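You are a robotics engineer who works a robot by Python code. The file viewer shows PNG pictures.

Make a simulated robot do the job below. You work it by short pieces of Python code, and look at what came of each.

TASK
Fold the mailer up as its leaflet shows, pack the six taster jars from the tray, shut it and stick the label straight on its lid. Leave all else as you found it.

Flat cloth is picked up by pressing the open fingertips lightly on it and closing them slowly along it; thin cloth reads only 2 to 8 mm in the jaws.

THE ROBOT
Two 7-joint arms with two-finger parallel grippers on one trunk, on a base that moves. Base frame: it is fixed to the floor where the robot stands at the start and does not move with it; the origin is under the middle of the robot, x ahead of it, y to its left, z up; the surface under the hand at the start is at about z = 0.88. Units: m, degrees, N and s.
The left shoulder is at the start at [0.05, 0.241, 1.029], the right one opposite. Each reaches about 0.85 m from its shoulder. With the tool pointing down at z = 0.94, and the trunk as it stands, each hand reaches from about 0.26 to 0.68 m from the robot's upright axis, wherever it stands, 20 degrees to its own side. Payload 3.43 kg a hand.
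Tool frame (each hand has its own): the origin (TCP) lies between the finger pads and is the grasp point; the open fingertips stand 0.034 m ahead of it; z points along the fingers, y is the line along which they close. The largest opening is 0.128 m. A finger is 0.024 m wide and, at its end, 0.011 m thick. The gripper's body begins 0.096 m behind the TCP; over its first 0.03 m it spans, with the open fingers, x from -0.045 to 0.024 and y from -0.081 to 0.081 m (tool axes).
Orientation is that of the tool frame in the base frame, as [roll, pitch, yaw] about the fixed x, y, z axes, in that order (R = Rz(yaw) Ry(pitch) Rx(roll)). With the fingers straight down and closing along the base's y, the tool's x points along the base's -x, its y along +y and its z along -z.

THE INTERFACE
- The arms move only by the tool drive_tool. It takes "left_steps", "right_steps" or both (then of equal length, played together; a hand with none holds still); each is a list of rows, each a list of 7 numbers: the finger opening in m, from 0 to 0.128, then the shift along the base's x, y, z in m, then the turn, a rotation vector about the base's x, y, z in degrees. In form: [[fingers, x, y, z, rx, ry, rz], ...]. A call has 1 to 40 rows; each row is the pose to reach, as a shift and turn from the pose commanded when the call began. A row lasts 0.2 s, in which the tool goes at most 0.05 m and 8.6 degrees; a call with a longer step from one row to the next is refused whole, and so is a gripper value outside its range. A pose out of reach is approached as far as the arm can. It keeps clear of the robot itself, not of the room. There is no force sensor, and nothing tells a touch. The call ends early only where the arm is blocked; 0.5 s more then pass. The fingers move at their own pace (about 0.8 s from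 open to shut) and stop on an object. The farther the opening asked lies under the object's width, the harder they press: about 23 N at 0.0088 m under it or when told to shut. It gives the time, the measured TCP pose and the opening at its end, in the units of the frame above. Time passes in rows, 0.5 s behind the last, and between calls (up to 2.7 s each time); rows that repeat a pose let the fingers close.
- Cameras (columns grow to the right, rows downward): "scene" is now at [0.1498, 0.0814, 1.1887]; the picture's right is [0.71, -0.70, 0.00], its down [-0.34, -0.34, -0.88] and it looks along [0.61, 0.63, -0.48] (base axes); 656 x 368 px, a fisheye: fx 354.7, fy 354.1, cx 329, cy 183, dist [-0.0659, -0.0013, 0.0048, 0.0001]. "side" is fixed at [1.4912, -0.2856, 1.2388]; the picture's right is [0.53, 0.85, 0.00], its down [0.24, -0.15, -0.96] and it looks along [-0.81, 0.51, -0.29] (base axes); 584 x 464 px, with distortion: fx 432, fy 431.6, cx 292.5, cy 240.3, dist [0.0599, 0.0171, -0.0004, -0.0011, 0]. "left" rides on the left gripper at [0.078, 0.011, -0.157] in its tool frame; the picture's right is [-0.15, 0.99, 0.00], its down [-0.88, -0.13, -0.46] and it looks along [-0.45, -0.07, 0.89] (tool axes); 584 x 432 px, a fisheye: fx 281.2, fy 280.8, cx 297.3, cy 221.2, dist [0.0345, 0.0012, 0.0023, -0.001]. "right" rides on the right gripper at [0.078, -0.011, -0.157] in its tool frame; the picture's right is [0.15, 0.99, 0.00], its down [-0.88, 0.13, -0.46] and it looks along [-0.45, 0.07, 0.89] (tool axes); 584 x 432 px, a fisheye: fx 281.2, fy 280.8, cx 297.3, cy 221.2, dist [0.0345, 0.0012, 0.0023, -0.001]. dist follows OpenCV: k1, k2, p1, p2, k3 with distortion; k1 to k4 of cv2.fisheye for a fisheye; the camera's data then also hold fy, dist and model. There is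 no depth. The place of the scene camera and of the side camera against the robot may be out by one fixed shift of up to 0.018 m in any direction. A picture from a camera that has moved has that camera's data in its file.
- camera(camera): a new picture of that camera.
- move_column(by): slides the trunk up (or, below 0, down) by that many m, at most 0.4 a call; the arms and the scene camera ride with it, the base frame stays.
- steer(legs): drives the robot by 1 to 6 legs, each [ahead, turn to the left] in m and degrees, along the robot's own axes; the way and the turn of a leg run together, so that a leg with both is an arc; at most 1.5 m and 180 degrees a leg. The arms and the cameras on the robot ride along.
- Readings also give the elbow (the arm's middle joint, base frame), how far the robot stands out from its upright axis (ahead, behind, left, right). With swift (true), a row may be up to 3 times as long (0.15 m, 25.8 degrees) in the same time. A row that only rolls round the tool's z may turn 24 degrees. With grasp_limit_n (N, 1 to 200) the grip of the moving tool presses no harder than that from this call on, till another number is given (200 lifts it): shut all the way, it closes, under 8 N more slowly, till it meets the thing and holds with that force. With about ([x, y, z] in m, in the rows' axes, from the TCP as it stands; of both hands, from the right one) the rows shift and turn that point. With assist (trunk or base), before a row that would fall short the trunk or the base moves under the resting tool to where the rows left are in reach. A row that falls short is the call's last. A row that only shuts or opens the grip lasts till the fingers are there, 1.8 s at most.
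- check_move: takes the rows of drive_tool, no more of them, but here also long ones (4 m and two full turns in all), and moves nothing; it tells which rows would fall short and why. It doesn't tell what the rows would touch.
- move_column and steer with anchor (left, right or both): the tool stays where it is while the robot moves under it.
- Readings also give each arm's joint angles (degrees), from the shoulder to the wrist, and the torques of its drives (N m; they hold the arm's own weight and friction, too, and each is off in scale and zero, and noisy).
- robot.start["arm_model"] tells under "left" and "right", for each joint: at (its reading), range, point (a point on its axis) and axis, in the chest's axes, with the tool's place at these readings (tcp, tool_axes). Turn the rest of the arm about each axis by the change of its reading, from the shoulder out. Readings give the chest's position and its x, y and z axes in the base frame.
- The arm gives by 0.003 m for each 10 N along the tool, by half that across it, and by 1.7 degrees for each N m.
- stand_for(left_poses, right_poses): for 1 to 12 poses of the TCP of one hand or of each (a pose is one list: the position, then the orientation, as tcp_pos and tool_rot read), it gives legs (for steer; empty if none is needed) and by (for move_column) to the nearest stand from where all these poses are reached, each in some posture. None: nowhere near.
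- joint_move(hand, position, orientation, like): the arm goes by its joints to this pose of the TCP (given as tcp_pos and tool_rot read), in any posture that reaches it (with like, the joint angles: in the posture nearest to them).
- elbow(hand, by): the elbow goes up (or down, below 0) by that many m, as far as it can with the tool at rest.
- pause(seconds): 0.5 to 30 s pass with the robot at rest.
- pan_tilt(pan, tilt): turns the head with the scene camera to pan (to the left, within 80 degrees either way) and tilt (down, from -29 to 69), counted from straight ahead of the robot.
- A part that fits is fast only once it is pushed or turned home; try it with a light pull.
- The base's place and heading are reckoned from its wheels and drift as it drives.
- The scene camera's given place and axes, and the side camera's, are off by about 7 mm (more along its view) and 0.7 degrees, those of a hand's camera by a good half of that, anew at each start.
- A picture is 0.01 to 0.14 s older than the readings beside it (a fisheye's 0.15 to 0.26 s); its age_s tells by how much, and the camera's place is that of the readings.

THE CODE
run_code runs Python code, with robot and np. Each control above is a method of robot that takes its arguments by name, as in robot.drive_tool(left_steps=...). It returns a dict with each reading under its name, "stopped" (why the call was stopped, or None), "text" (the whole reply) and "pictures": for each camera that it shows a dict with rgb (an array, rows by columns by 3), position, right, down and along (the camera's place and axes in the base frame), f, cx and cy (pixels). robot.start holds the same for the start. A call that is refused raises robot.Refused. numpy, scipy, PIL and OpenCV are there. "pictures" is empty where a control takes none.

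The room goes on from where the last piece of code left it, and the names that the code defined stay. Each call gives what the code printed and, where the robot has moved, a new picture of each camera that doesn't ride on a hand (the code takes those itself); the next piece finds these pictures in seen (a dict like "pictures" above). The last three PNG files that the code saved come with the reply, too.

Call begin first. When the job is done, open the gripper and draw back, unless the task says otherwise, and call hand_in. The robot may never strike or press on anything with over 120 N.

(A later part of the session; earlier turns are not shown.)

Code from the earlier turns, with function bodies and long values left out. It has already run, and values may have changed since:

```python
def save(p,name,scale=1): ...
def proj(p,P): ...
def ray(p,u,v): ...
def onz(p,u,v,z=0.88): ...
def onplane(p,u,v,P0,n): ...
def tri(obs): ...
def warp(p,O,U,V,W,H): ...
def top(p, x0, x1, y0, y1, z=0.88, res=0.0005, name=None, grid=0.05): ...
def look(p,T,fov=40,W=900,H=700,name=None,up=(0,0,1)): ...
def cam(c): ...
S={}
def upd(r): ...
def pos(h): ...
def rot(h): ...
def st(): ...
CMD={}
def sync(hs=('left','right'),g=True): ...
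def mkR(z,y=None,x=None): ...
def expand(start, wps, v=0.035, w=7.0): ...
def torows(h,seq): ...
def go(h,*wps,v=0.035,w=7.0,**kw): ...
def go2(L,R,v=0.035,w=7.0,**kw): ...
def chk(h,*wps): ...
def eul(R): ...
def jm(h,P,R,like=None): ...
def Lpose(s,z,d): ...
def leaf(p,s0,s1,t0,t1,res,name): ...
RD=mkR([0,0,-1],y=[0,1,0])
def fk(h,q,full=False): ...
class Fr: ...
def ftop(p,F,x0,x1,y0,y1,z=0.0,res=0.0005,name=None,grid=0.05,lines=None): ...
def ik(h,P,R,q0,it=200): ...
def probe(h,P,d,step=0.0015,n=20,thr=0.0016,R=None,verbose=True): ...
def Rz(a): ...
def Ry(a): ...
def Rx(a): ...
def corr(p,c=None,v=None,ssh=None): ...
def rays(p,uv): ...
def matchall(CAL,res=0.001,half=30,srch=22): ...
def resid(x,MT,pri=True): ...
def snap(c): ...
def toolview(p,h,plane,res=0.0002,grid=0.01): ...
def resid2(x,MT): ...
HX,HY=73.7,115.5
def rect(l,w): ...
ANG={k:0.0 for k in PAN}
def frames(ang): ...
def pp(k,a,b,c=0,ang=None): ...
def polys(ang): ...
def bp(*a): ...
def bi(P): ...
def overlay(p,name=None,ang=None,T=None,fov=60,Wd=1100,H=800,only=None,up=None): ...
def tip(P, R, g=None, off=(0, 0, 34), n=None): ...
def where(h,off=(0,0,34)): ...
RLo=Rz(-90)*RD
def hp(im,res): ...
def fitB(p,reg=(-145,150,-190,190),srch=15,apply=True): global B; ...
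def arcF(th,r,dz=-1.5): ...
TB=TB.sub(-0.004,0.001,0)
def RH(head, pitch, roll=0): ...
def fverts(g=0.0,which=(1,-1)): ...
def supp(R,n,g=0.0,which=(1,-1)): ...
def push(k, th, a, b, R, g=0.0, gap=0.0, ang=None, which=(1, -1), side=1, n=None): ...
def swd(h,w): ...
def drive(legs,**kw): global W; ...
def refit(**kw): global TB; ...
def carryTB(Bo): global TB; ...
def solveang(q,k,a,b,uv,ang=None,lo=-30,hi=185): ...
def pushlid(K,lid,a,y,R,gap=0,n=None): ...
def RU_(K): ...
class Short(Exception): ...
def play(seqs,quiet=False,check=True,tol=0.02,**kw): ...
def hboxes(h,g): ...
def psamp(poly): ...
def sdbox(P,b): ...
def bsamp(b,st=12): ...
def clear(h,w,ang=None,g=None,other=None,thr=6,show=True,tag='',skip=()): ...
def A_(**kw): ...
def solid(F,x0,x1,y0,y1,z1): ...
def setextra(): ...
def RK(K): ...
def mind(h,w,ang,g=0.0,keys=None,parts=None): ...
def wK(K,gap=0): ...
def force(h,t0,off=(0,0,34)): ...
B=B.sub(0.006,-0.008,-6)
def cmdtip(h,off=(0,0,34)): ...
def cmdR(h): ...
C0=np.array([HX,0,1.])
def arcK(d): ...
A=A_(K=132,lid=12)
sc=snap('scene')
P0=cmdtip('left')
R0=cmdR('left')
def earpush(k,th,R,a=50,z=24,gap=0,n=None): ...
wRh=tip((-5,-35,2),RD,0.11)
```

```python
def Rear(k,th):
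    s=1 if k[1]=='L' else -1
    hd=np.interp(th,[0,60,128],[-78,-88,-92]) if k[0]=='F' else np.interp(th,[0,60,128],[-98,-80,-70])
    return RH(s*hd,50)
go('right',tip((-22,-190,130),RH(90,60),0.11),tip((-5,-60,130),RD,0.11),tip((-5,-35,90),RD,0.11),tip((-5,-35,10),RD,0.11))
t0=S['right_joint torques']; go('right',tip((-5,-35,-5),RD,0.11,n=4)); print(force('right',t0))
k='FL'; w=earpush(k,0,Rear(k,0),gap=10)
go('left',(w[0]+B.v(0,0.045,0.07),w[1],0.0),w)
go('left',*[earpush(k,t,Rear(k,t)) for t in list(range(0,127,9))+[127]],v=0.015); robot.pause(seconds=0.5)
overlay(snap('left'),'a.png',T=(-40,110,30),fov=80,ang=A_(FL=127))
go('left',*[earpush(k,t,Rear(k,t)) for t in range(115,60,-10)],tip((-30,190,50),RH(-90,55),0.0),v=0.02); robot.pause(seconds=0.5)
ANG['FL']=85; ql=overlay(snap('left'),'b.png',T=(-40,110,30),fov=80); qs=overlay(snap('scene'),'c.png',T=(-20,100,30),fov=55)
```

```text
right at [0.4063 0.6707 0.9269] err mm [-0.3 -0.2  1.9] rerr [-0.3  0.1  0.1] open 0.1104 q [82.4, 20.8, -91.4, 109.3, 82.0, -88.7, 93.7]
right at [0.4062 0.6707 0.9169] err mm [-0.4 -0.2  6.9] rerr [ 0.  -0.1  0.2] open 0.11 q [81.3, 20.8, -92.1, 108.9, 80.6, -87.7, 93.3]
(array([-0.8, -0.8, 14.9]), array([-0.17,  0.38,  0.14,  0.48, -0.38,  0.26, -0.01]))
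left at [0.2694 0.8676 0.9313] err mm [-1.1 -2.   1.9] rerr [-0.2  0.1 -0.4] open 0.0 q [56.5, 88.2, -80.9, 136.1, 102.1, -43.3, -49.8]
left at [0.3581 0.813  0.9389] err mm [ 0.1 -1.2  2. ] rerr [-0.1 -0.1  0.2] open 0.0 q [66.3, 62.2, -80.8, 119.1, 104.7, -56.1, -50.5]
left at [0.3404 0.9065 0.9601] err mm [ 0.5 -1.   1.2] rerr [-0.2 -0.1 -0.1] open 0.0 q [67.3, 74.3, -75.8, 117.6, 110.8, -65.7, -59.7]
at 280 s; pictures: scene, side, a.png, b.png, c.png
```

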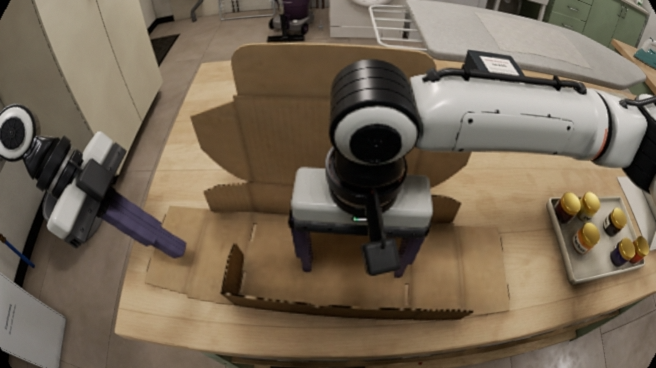

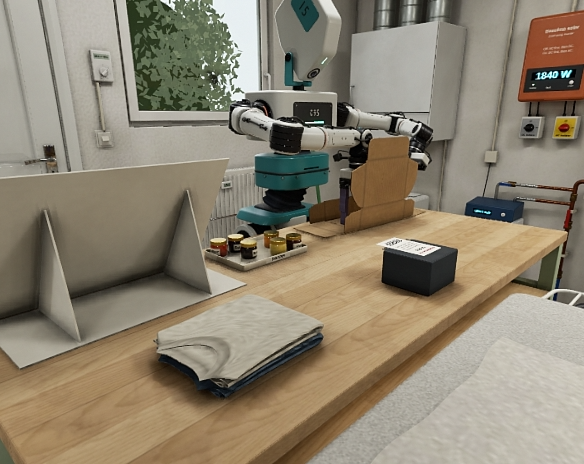

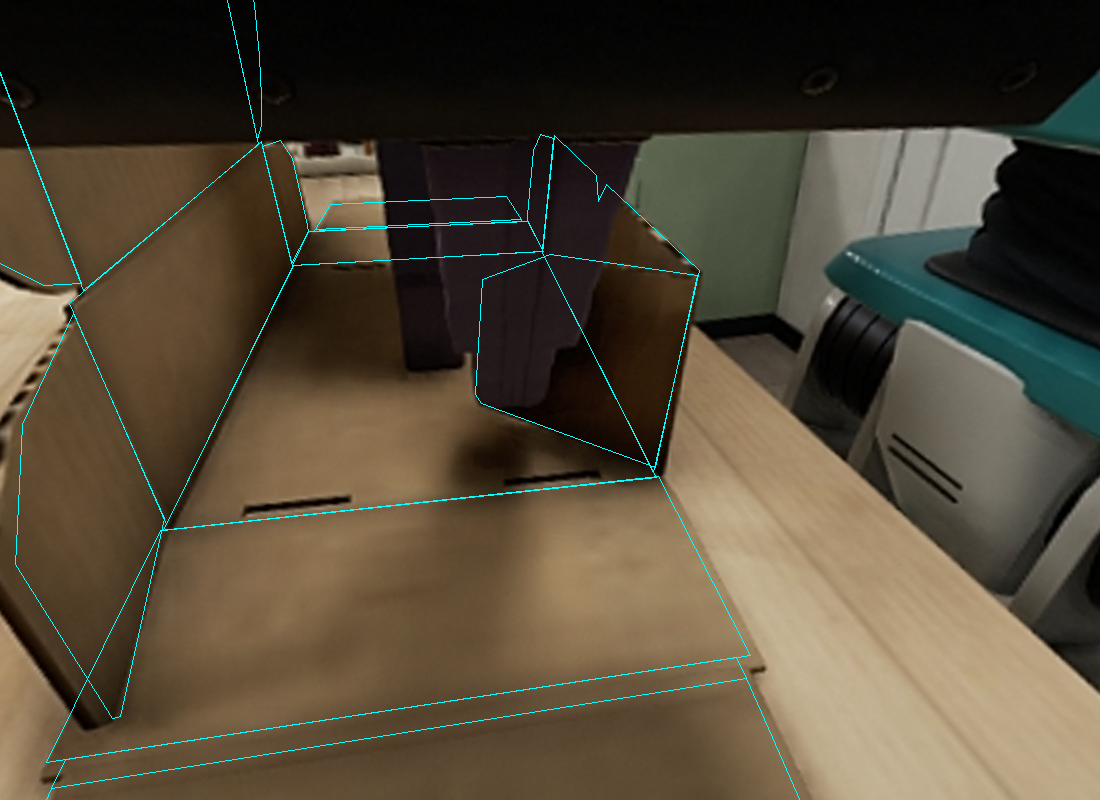

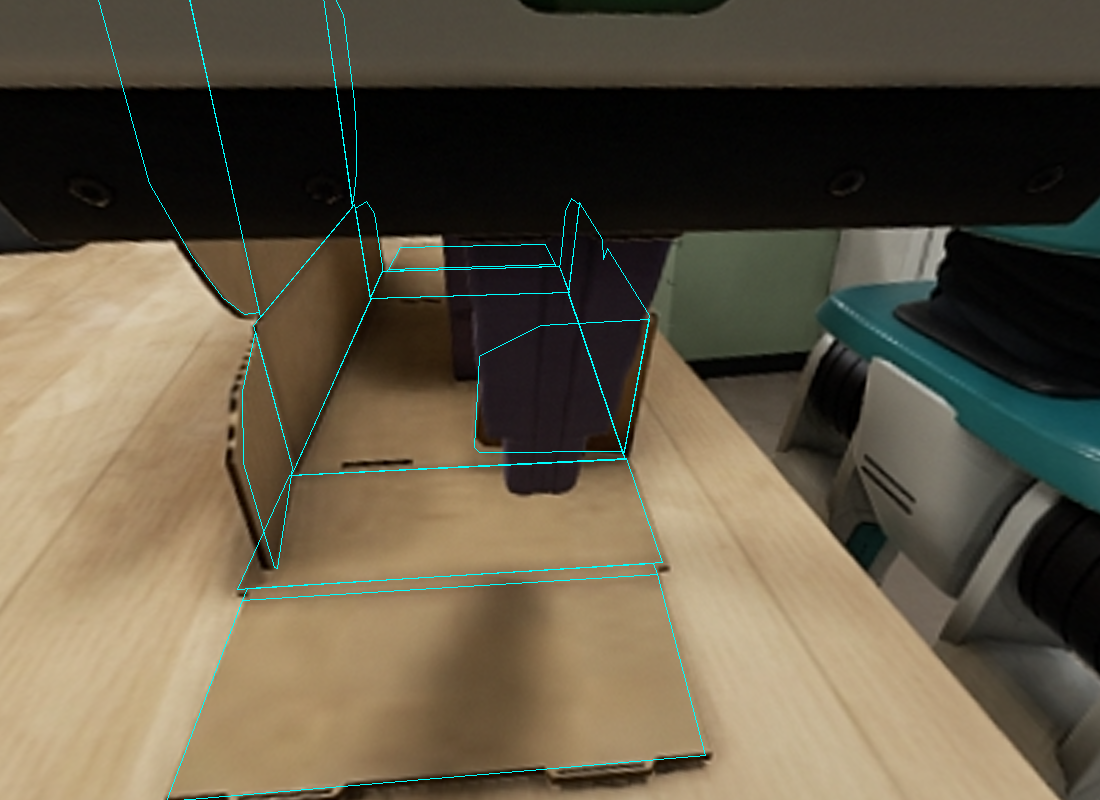

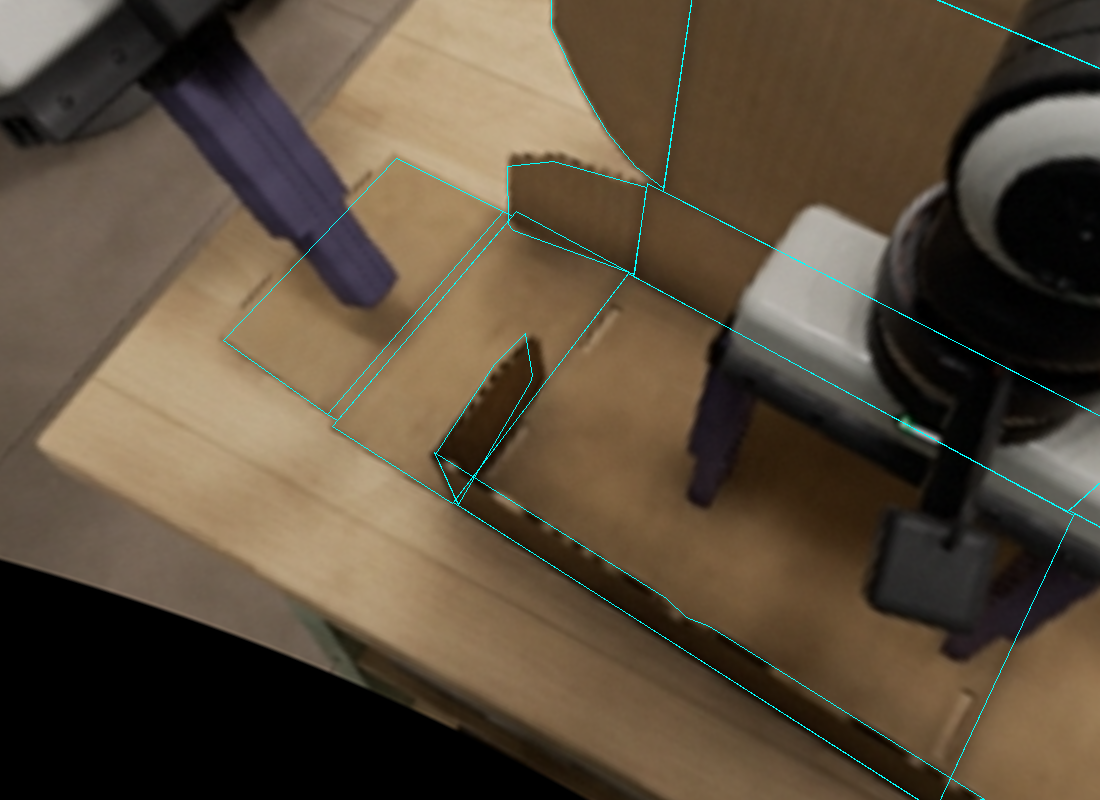

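```python
ANG.update(FL=89,KL=3)
def doear(h,k,top=124):
    s=1 if k[1]=='L' else -1
    w=earpush(k,0,Rear(k,0),gap=9)
    pre=(w[0]+B.v(0,s*0.06,0.035),w[1],0.0)
    pre0=(pre[0]+B.v(0,s*0.02,0.03),pre[1],0.0)
    for t in np.linspace(0,1,5):
        o=clear(h,(pre[0]*(1-t)+w[0]*t,w[1],0.0),show=False,thr=3)
        if o: print('approach',t,o)
    go(h,pre0,pre,w,v=0.025)
    go(h,*[earpush(k,t,Rear(k,t)) for t in list(range(0,top,9))+[top]],v=0.015); robot.pause(seconds=0.5)
    go(h,*[earpush(k,t,Rear(k,t)) for t in range(115,60,-10)],tip((0,s*200,70),RH(-90*s,55),0.0),v=0.02); robot.pause(seconds=0.5)
    ANG[k]=87
doear('left','KL')
ql=overlay(snap('left'),'b.png',T=(0,110,30),fov=80); qs=overlay(snap('scene'),'c.png',T=(0,100,30),fov=55)
```

```text
left at [0.4727 0.9048 0.9328] err mm [ 0.7 -0.2  1.5] rerr [ 0.  -0.1 -0.1] open 0.0 q [69.6, 47.3, -76.3, 78.6, 116.3, -76.0, -79.6]
left at [0.4038 0.8215 0.9358] err mm [-0.8 -1.5  2.1] rerr [ 0.2 -0.2 -0.1] open 0.0 q [67.1, 61.9, -83.4, 120.9, 88.0, -46.0, -22.8]
left at [0.3673 0.9219 0.9801] err mm [-0.4 -0.6  1.2] rerr [-0.1 -0.1 -0. ] open 0.0 q [70.6, 70.8, -74.9, 110.6, 113.4, -70.4, -61.5]
at 289 s; pictures: scene, side, b.png, c.png
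```

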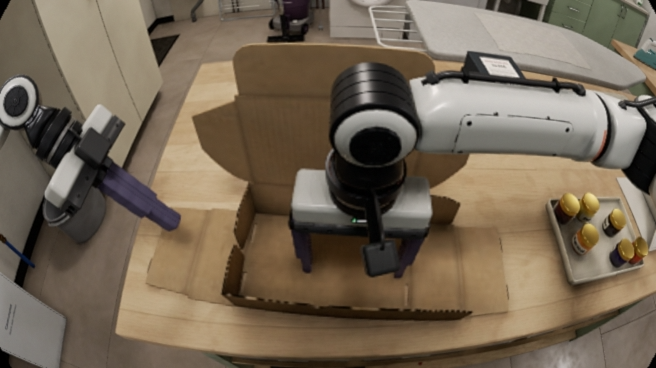

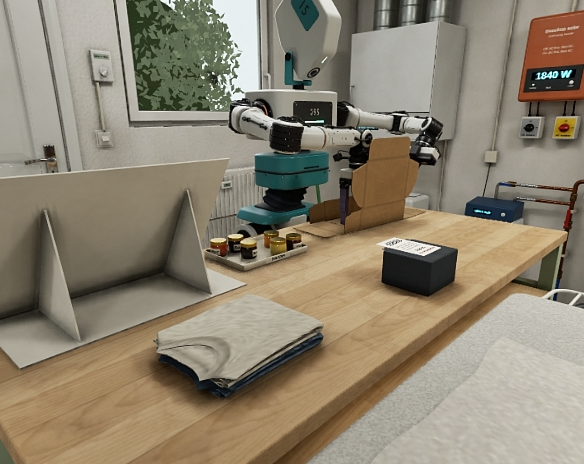

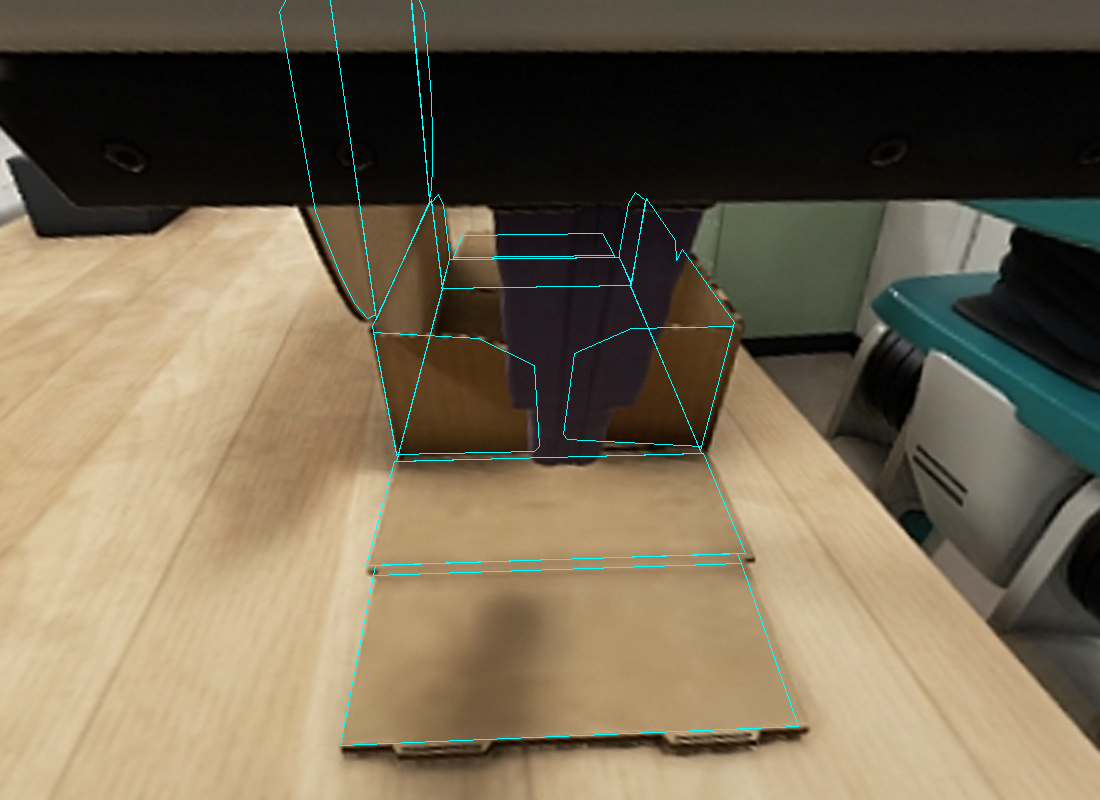

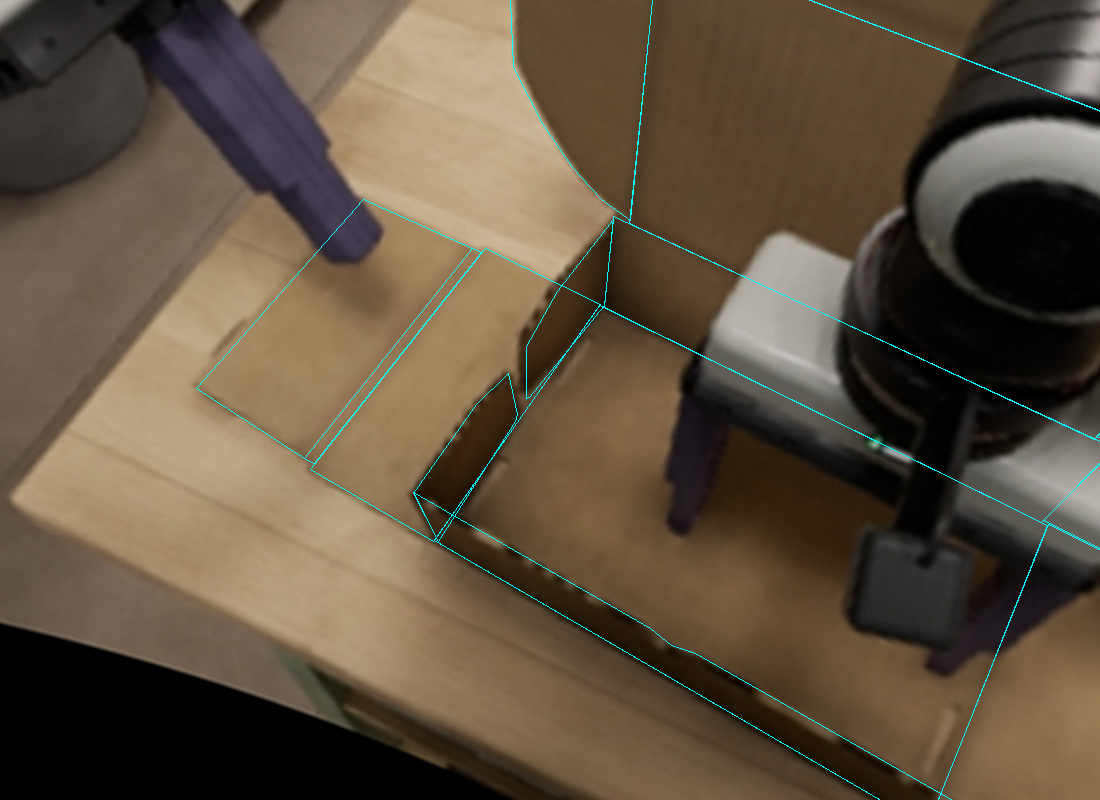

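```python
ANG.update(KL=84)
go('right',tip((-5,-35,100),RD,0.11),tip((-30,-120,120),RH(45,75),0.05),tip((-30,-215,90),RH(90,52),0.0))
sc=snap('scene'); fitB(sc,srch=6,reg=(-10,60,-260,260))
go('left',tip((-10,150,120),RH(-45,75),0.09),tip((-5,35,110),RD,0.11),tip((-5,35,10),RD,0.11))
t0=S['left_joint torques']; go('left',tip((-5,35,-5),RD,0.11,n=4)); print(force('left',t0))
for k in('FR','KR'):
    for th in(0,45,90,124): clear('right',earpush(k,th,Rear(k,th)),A_(**{k:th}),other=CMD['left'],tag='%s %d'%(k,th))
```

```text
right at [0.4147 0.4681 0.9985] err mm [-1.8 -0.6  0.7] rerr [ 0.  -0.1 -0.2] open 0.0 q [70.6, 90.0, -76.8, 129.2, 116.4, -60.1, -54.9]
fit ncc 0.60 moved [0.3 0.3] 0.11 in W [0.3802 0.0004] -5.19
left at [0.3947 0.739  0.9268] err mm [ 0.1 -1.2  1.8] rerr [0.2 0.1 0.1] open 0.1102 q [84.2, 20.7, -93.0, 108.0, 83.3, -86.9, 82.8]
left at [0.3957 0.7386 0.9167] err mm [ 1.1 -1.6  6.7] rerr [ 0.  -0.1 -0. ] open 0.1102 q [83.1, 20.7, -93.8, 107.7, 81.9, -86.1, 82.5]
(array([-1.2,  0.9, 11.2]), array([-0.13,  0.03,  0.15, -0.08,  0.03, -0.09,  0.  ]))
FR 0 sw 0.22 FR/tip- 0
FR 45 sw 0.27 FR/tip- -0
FR 90 sw 0.30 FR/tip+ 0
FR 124 sw 0.30 FR/tip+ -0
KR 0 sw 0.44 KR/tip+ 0
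KR 45 sw 0.36 KR/tip+ -1
KR 90 sw 0.31 KR/tip+ 0
KR 124 sw 0.29 KR/tip- 0
at 300 s; pictures: scene, side
```

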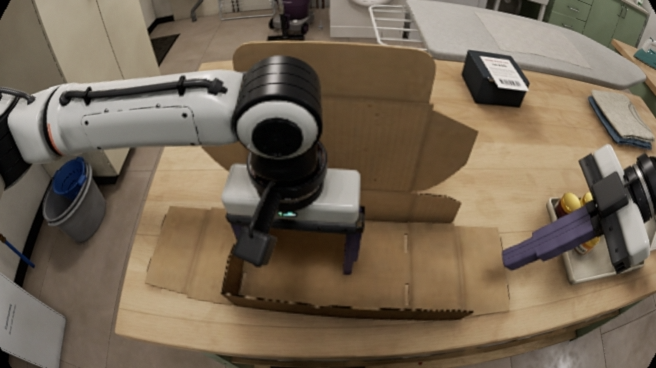

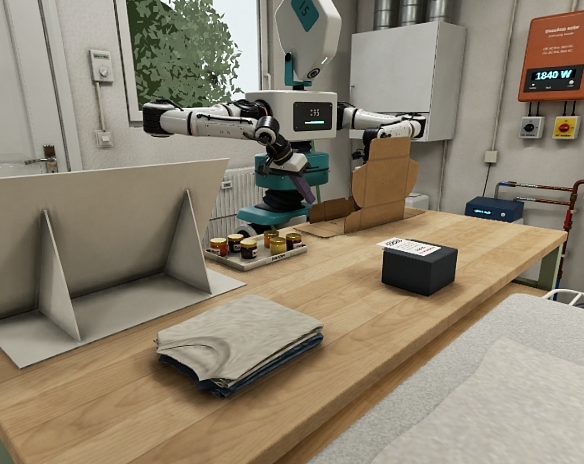

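```python
_Rear=Rear
def Rear(k,th):
    if k=='FR': return RH(np.interp(th,[0,60,128],[92,90,92]),np.interp(th,[0,60],[45,50]))
    return _Rear(k,th)
go('left',tip((-5,35,-7),RD,0.11,n=2),quiet=True)
doear('right','FR',125)
doear('right','KR',126)
qr=overlay(snap('right'),'b.png',T=(0,-110,30),fov=80); qs=overlay(snap('scene'),'c.png',T=(0,-100,30),fov=55)
```

```text
right at [0.3417 0.5052 0.9284] err mm [-0.7 -0.6  0.8] rerr [-0.  -0.3  0. ] open 0.0 q [58.6, 89.9, -88.0, 137.2, 108.4, -39.2, -61.1]
right at [0.3975 0.585  0.9377] err mm [-1.2 -2.4  0.8] rerr [-0.1 -0.3 -0. ] open 0.0 q [67.0, 67.0, -85.3, 128.7, 93.5, -47.7, -33.9]
right at [0.4435 0.4888 0.9803] err mm [-0.3 -1.6  1.4] rerr [-0.2 -0.1 -0.2] open 0.0 q [70.4, 80.5, -77.6, 124.0, 109.2, -61.2, -49.2]
right at [0.535  0.542  0.9319] err mm [-0.9 -0.4  0.6] rerr [-0.5 -0.2  0.1] open 0.0 q [69.9, 59.1, -81.3, 94.3, 116.1, -63.8, -69.2]
right at [0.4429 0.5968 0.9354] err mm [-1.9 -1.4  1.7] rerr [ 0.2 -0.  -0.1] open 0.0 q [67.8, 65.6, -87.4, 130.1, 71.4, -42.4, 0.2]
right at [0.4424 0.4899 0.9789] err mm [-1.4 -0.5  0. ] rerr [ 0.2 -0.  -0.3] open 0.0 q [72.7, 80.9, -80.3, 124.1, 109.6, -60.3, -49.6]
at 320 s; pictures: scene, side, b.png, c.png
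```

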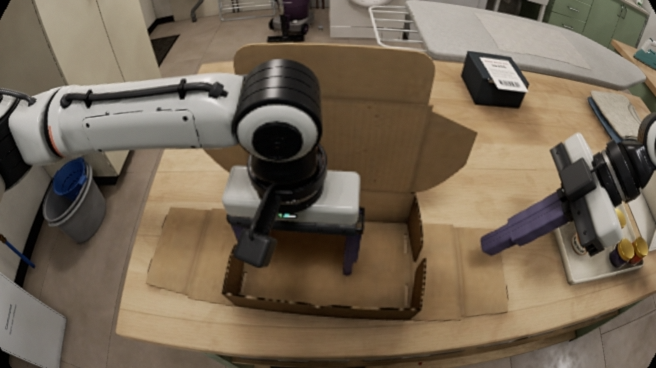

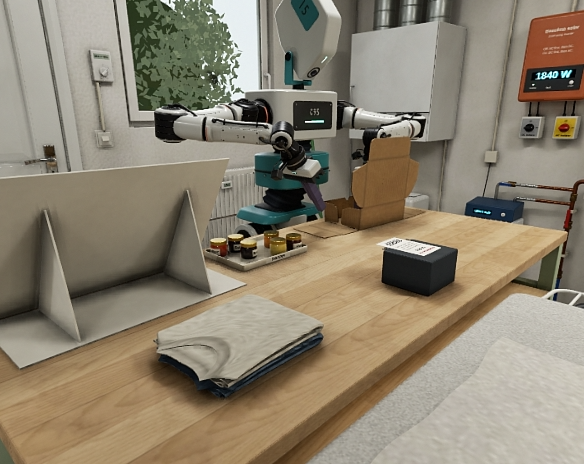

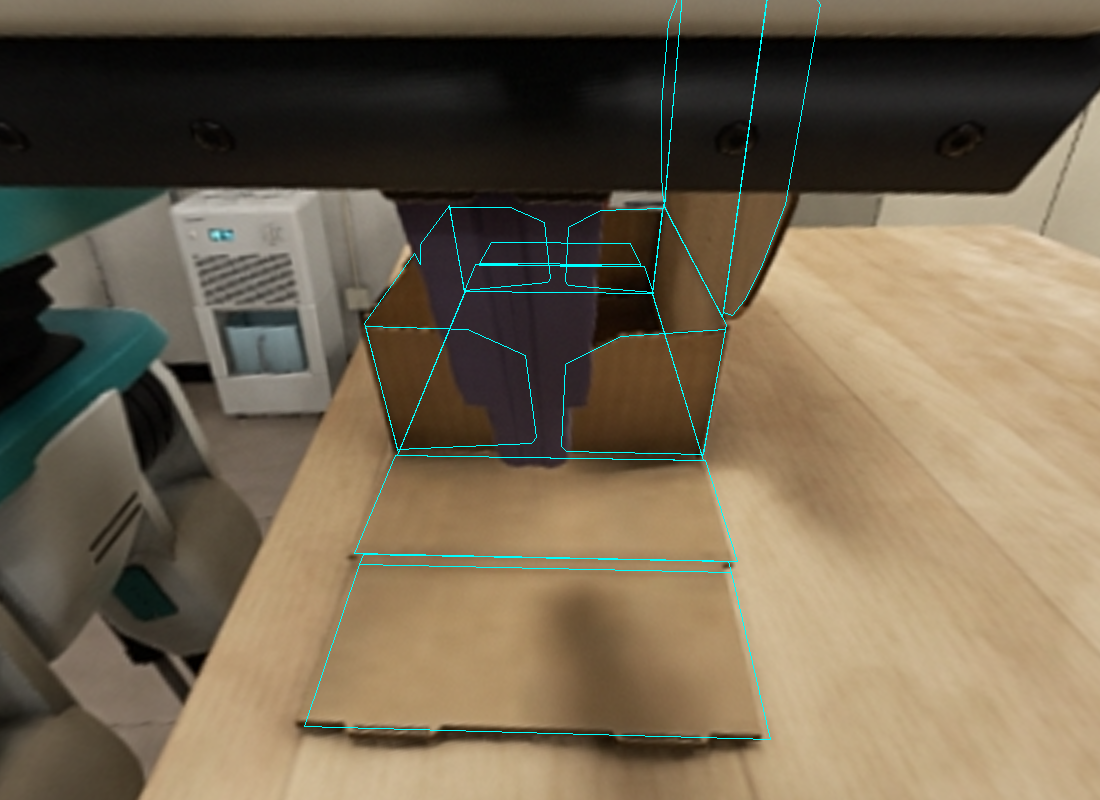

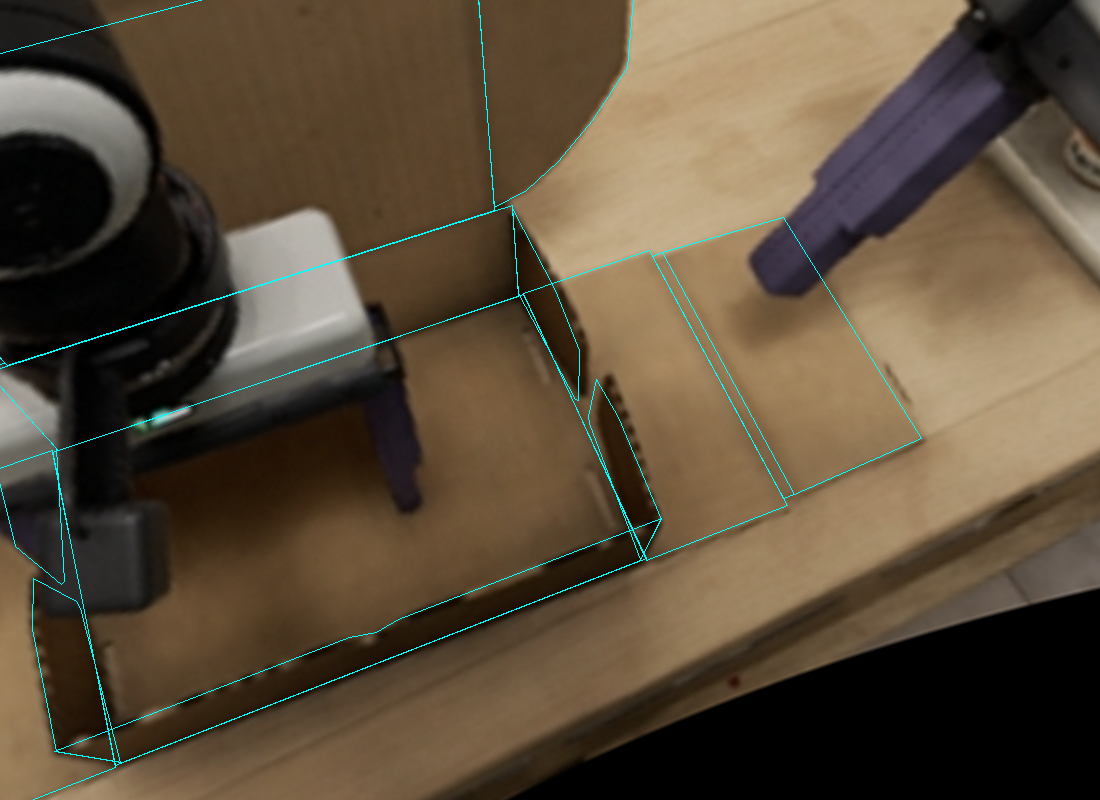

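```python
ANG.update(FR=82,KR=84,lid=1)
def RS(s,psi): return Rx(-s*(90-psi))*RD
go('left',tip((-5,35,100),RD,0.11),tip((-77,0,110),RLo,0.04),tip((-77,0,25),RLo,0.04))
go('left',(None,None,0.0)); go('left',tip((-77,0,32),RLo,0.0,n=2),quiet=True)
B=TB.sub(0.14,-0.215,0)
go2([tip((-77,0,32),RLo,0.0),tip((-77,0,85),RLo,0.0)],[tip((-10,-300,110),RS(-1,55),0.0)],v=0.015,w=4)
robot.pause(seconds=0.5)
wU=tip((-5,-228,12),RS(-1,38),0.0)
clear('right',wU,skip=('Ri','Rs'),tag='under'); clear('right',tip((-5,-285,20),RS(-1,40),0.0),tag='pre')
overlay(snap('right'),'b.png',T=(0,-200,30),fov=90); overlay(snap('scene'),'c.png',T=(0,-60,30),fov=95)
```

```text
left at [0.3295 0.6929 0.9423] err mm [-0.3 -0.3  2.3] rerr [0.1 0.2 0.1] open 0.0399 q [83.5, 15.0, -91.6, 118.2, 83.1, -90.2, 8.6]
left at [0.3294 0.6929 0.9423] err mm [-0.4 -0.3  2.3] rerr [-0.   0.1  0.1] open 0.0026 q [83.5, 15.0, -91.6, 118.3, 83.1, -90.1, 8.5]
left at [0.3176 0.7735 1.0014] err mm [-1.2 -0.7  1.4] rerr [-0.   0.   0.1] open 0.0027 q [89.7, 31.8, -85.0, 127.6, 92.7, -94.0, 5.3]
right at [0.4607 0.4805 1.0206] err mm [-2.1 -0.8  1.7] rerr [-0.   0.2  0.3] open 0.0 q [80.3, 78.5, -79.9, 117.9, 116.8, -70.0, 35.0]
under sw 0.38 
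pre sw 0.40
at 332 s; pictures: scene, side, b.png, c.png
```

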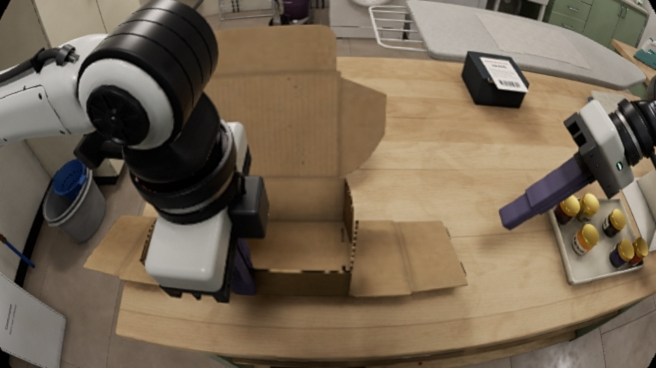

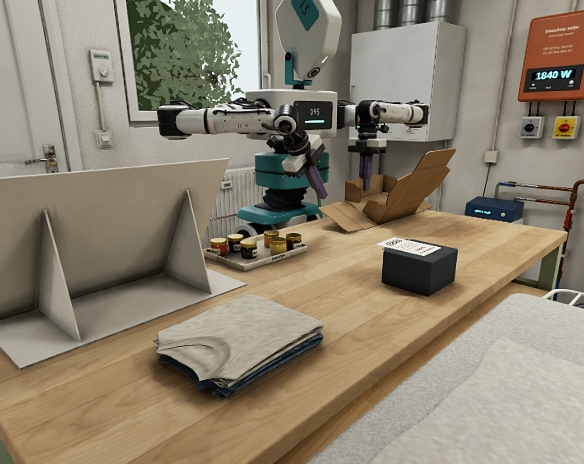

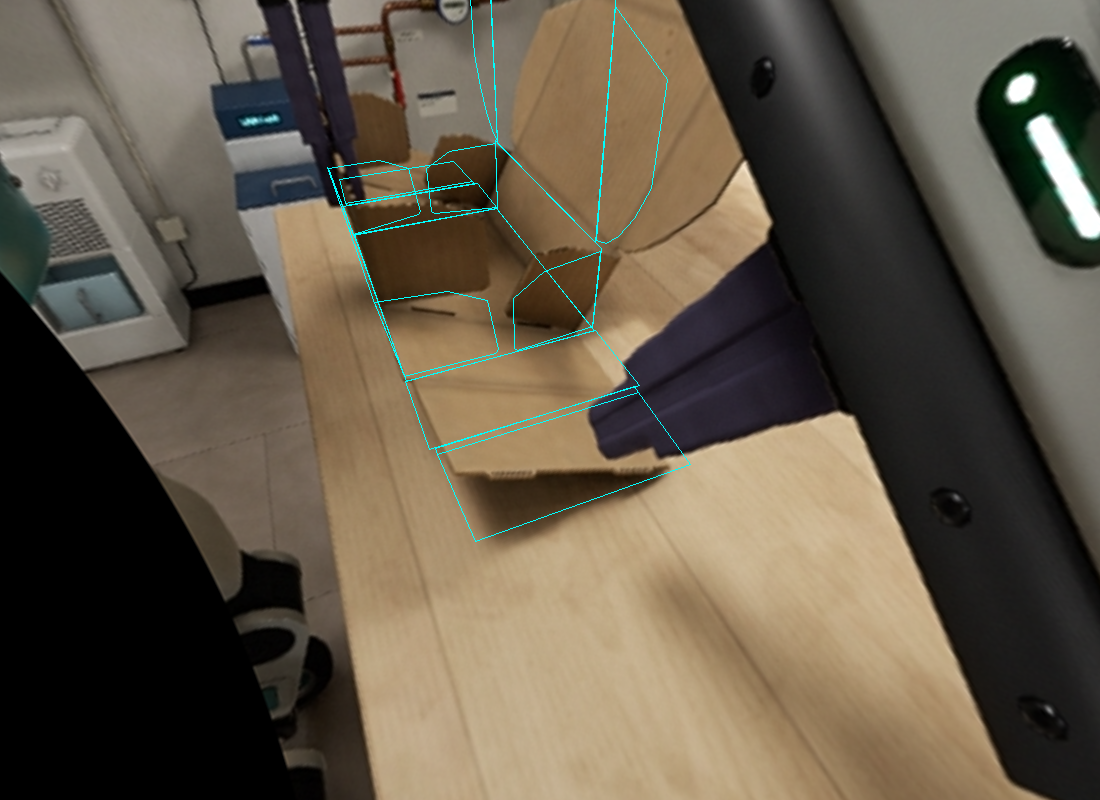

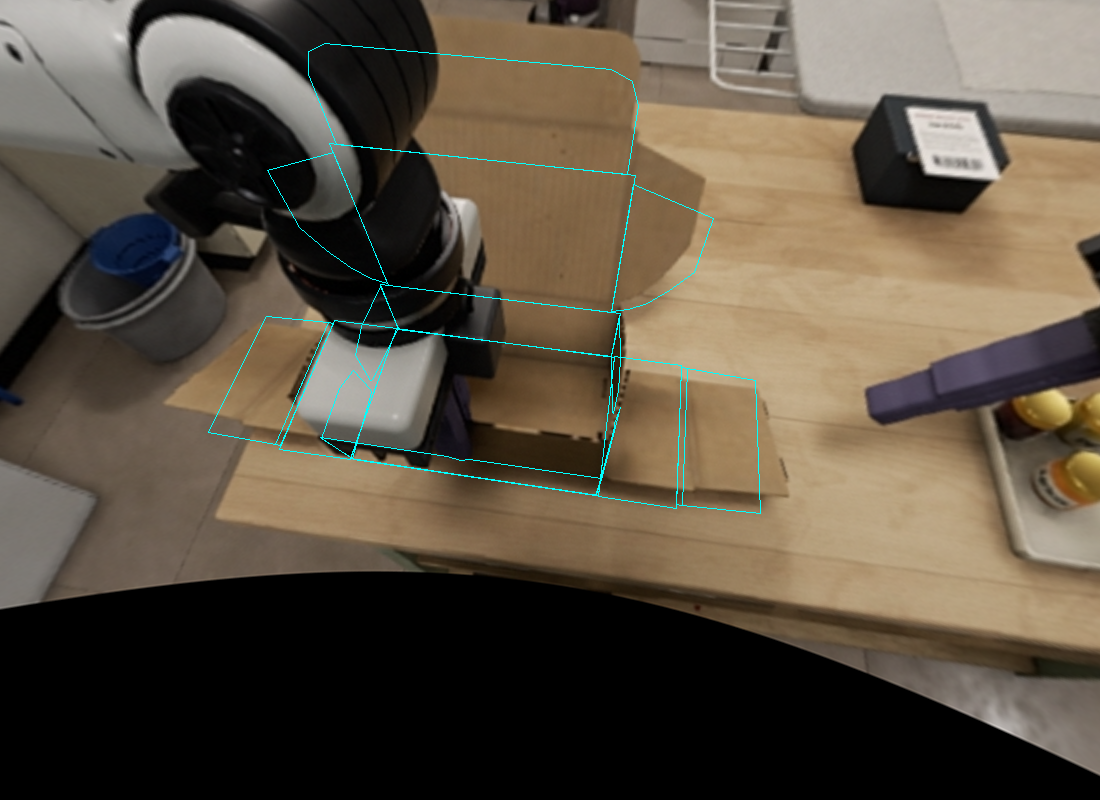

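```python
go('right',tip((-25,-285,22),RS(-1,40),0.0),tip((-25,-270,11),RS(-1,38),0.0),tip((-25,-232,11),RS(-1,38),0.0),v=0.025)
go('left',tip((-77,0,26),RLo,0.0),v=0.015)
go('left',(None,None,0.04))
RLh=Rx(-25)*RLo
go('left',tip((-77,0,100),RLo,0.04),tip((-12,10,95),RLh,0.06,(12,0,34)),tip((-12,10,30),RLh,0.06,(12,0,34)))
t0=S['left_joint torques']; go('left',tip((-12,10,-7),RLh,0.06,(12,0,34)),v=0.008); print(force('left',t0))
robot.pause(seconds=0.5); sc=snap('scene'); fitB(sc,srch=12,reg=(-20,66,-100,260))
ANG['R']=15; overlay(snap('right'),'b.png',T=(0,-150,30),fov=90); overlay(sc,'c.png',T=(0,-60,30),fov=75)
```

```text
right at [0.4331 0.5335 0.9127] err mm [-0.1 -2.9 -0.2] rerr [-0.2  0.  -0.1] open 0.0 q [63.1, 74.1, -90.2, 113.8, 127.6, -43.6, 10.6]
left at [0.3188 0.7736 0.9441] err mm [-0.  -0.6  3.1] rerr [-0.3 -0.2  0.1] open 0.0027 q [83.0, 31.9, -91.2, 127.5, 82.1, -89.5, 5.2]
left at [0.3185 0.7736 0.9429] err mm [-0.3 -0.6  1.9] rerr [-0.3 -0.1  0.1] open 0.0398 q [83.0, 32.2, -91.2, 127.6, 82.1, -89.5, 5.0]
left at [0.3776 0.8031 0.9496] err mm [-0.8 -0.3  2.7] rerr [-0.1  0.3 -0.2] open 0.0596 q [71.3, 51.3, -79.5, 120.6, 88.1, -69.4, -24.4]
left at [0.3776 0.8025 0.9195] err mm [-0.8 -0.9  9.6] rerr [-0.2 -0.1 -0.2] open 0.0592 q [67.6, 51.0, -81.2, 119.0, 84.3, -66.1, -26.0]
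(array([-0.6,  1.8, 14.2]), array([-0.73,  0.57,  0.51,  0.37, -0.28,  0.65, -0.2 ]))
fit ncc 0.33 moved [0.1 6.2] 0.18 in W [0.3913 0.0935] -0.7
at 340 s; pictures: scene, side, b.png, c.png
```

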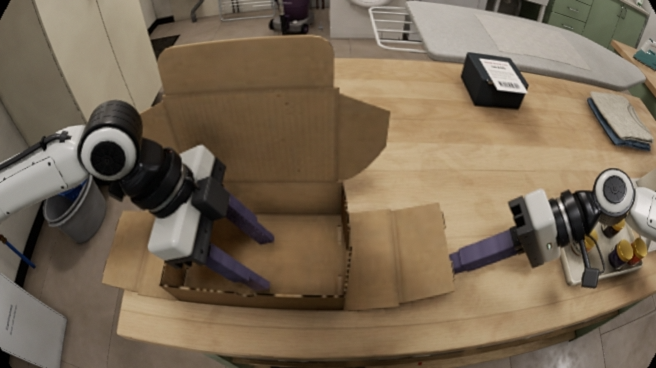

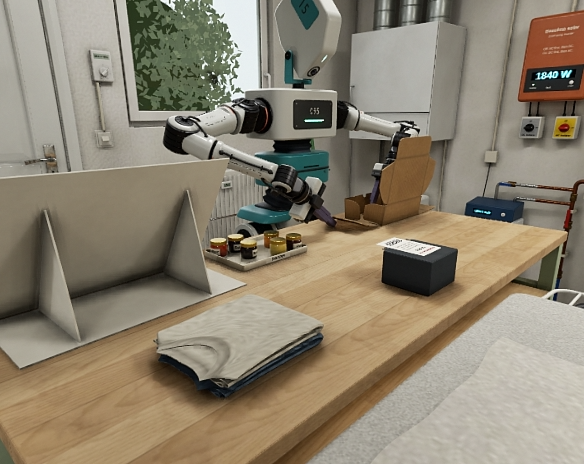

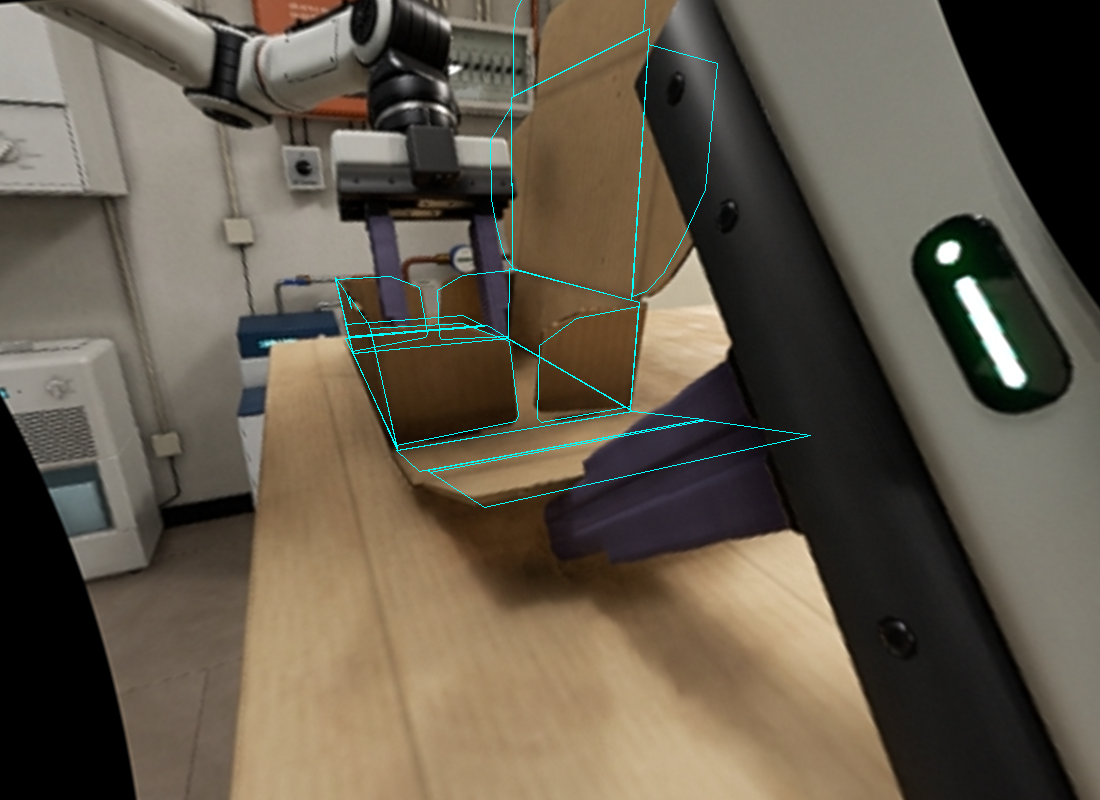

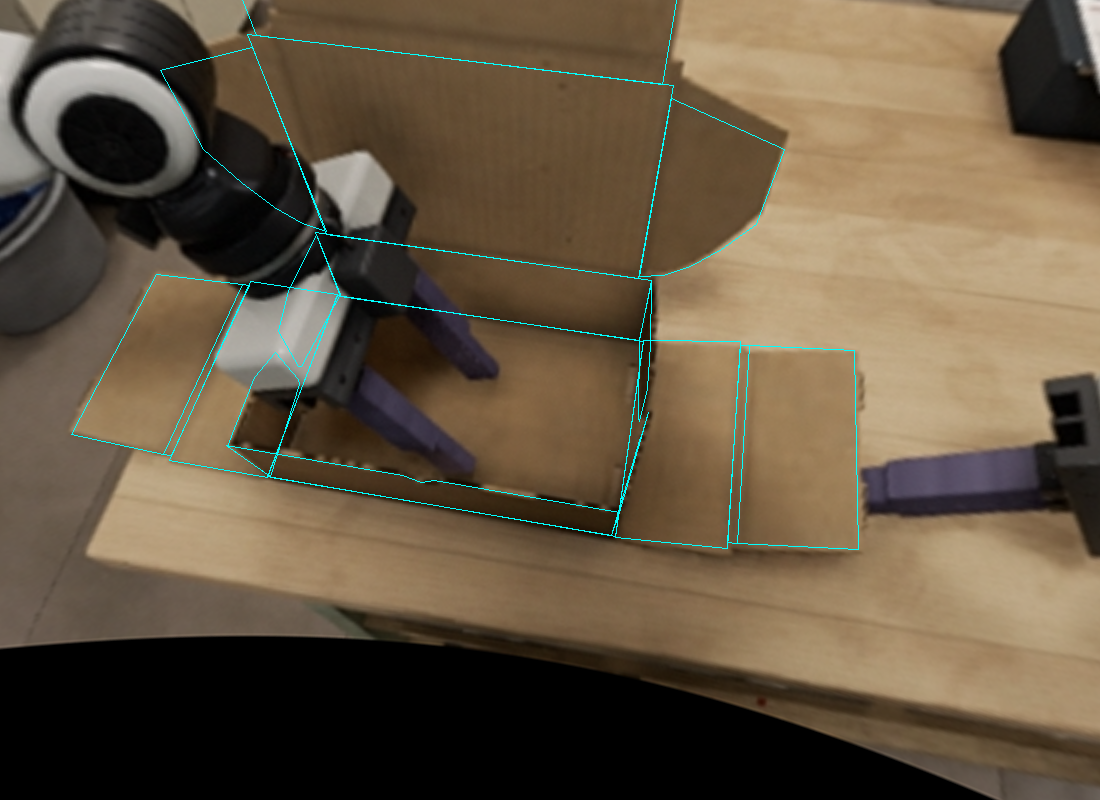

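```python
ANG.update(F=86,K=85,lid=-2,R=8,Rs=8,Ri=8)
def sideA(s,th,ph):
    k='L' if s>0 else 'R'; return A_(**{k:th,k+'s':ph/2,k+'i':ph/2})
def rollpose(s,th,ph,a,psi,g,x=-10,gap=0.3,n=None):
    k='Li' if s>0 else 'Ri'
    return push(k,ph/2,a,-s*x,RS(s,psi),g=g,gap=gap,ang=sideA(s,th,ph),which=(-s,),n=n)
def lowtip(s,w):
    P=bi(w[0]+w[1].apply([0,s*w[2]/2,0.034])); return np.round([s*P[1],P[2]],1)
def uptip(s,w):
    P=bi(w[0]+w[1].apply([0,-s*w[2]/2,0.034])); return np.round([s*P[1],P[2]],1)
s=-1; print(cmdtip('right'))
stage1=[(12,14,45,38,0.0,-25),(20,18,45,38,0.0,-22),(30,22,45,38,0.0,-20),(40,26,45,36,0.01,-17),(50,30,45,34,0.022,-14),(60,34,45,32,0.034,-12),(70,38,45,30,0.046,-10),(80,42,45,30,0.058,-10),(90,46,45,31,0.066,-10)]
for v in stage1:
    w=rollpose(s,*v); clear('right',w,sideA(s,v[0],v[1]),other=CMD['left'],tag='%s up%s low%s'%(v[:2],uptip(s,w),lowtip(s,w)))
```

```text
[ -25.8441 -238.124    11.    ]
(12, 14) up[235.2  25.8] low[235.2  25.8] sw 0.36 Ri/tip+ -4
(20, 18) up[227.9  45.2] low[227.9  45.2] sw 0.36 Ri/tip+ 0
(30, 22) up[214.6  66.5] low[214.6  66.5] sw 0.35 Ri/tip+ 0
(40, 26) up[196.5  84.2] low[202.4  76.1] sw 0.35 Ri/tip+ -0
(50, 30) up[175.7  97.3] low[188.  79.] sw 0.35 Ri/tip+ -0
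(60, 34) up[153.3 105.5] low[171.3  76.7] sw 0.35 Ri/tip+ -0
(70, 38) up[129.9 108.9] low[152.9  69.1] sw 0.35 Ri/tip+ -0
(80, 42) up[106.9 107.5] low[135.9  57.3] sw 0.35 Ri/tip+ 0
(90, 46) up[ 86.2 102.7] low[120.2  46.1] sw 0.35 FR/tip- -2, R/tip- 4, Ri/tip+ 1
at 340 s; pictures: none, as the robot has not moved
```

```python
go('left',tip((-12,10,-9),RLh,0.06,(12,0,34),n=2),quiet=True)
t0=S['right_joint torques']
go('right',*[rollpose(s,*v,n=2) for v in stage1[1:]],v=0.015); robot.pause(seconds=0.5)
ANG.update(R=90,Rs=23,Ri=23,FR=90,KR=90)
overlay(snap('right'),'b.png',T=(0,-100,50),fov=80); sc=snap('scene'); overlay(sc,'c.png',T=(0,-60,50),fov=65)
```

```text
right at [0.4136 0.6656 0.9736] err mm [-1.9 -3.1  0.7] rerr [-0.1  0.2  0.2] open 0.0664 q [70.8, 57.5, -91.6, 117.7, 120.1, -32.9, 32.2]
at 345 s; pictures: scene, side, b.png, c.png
```

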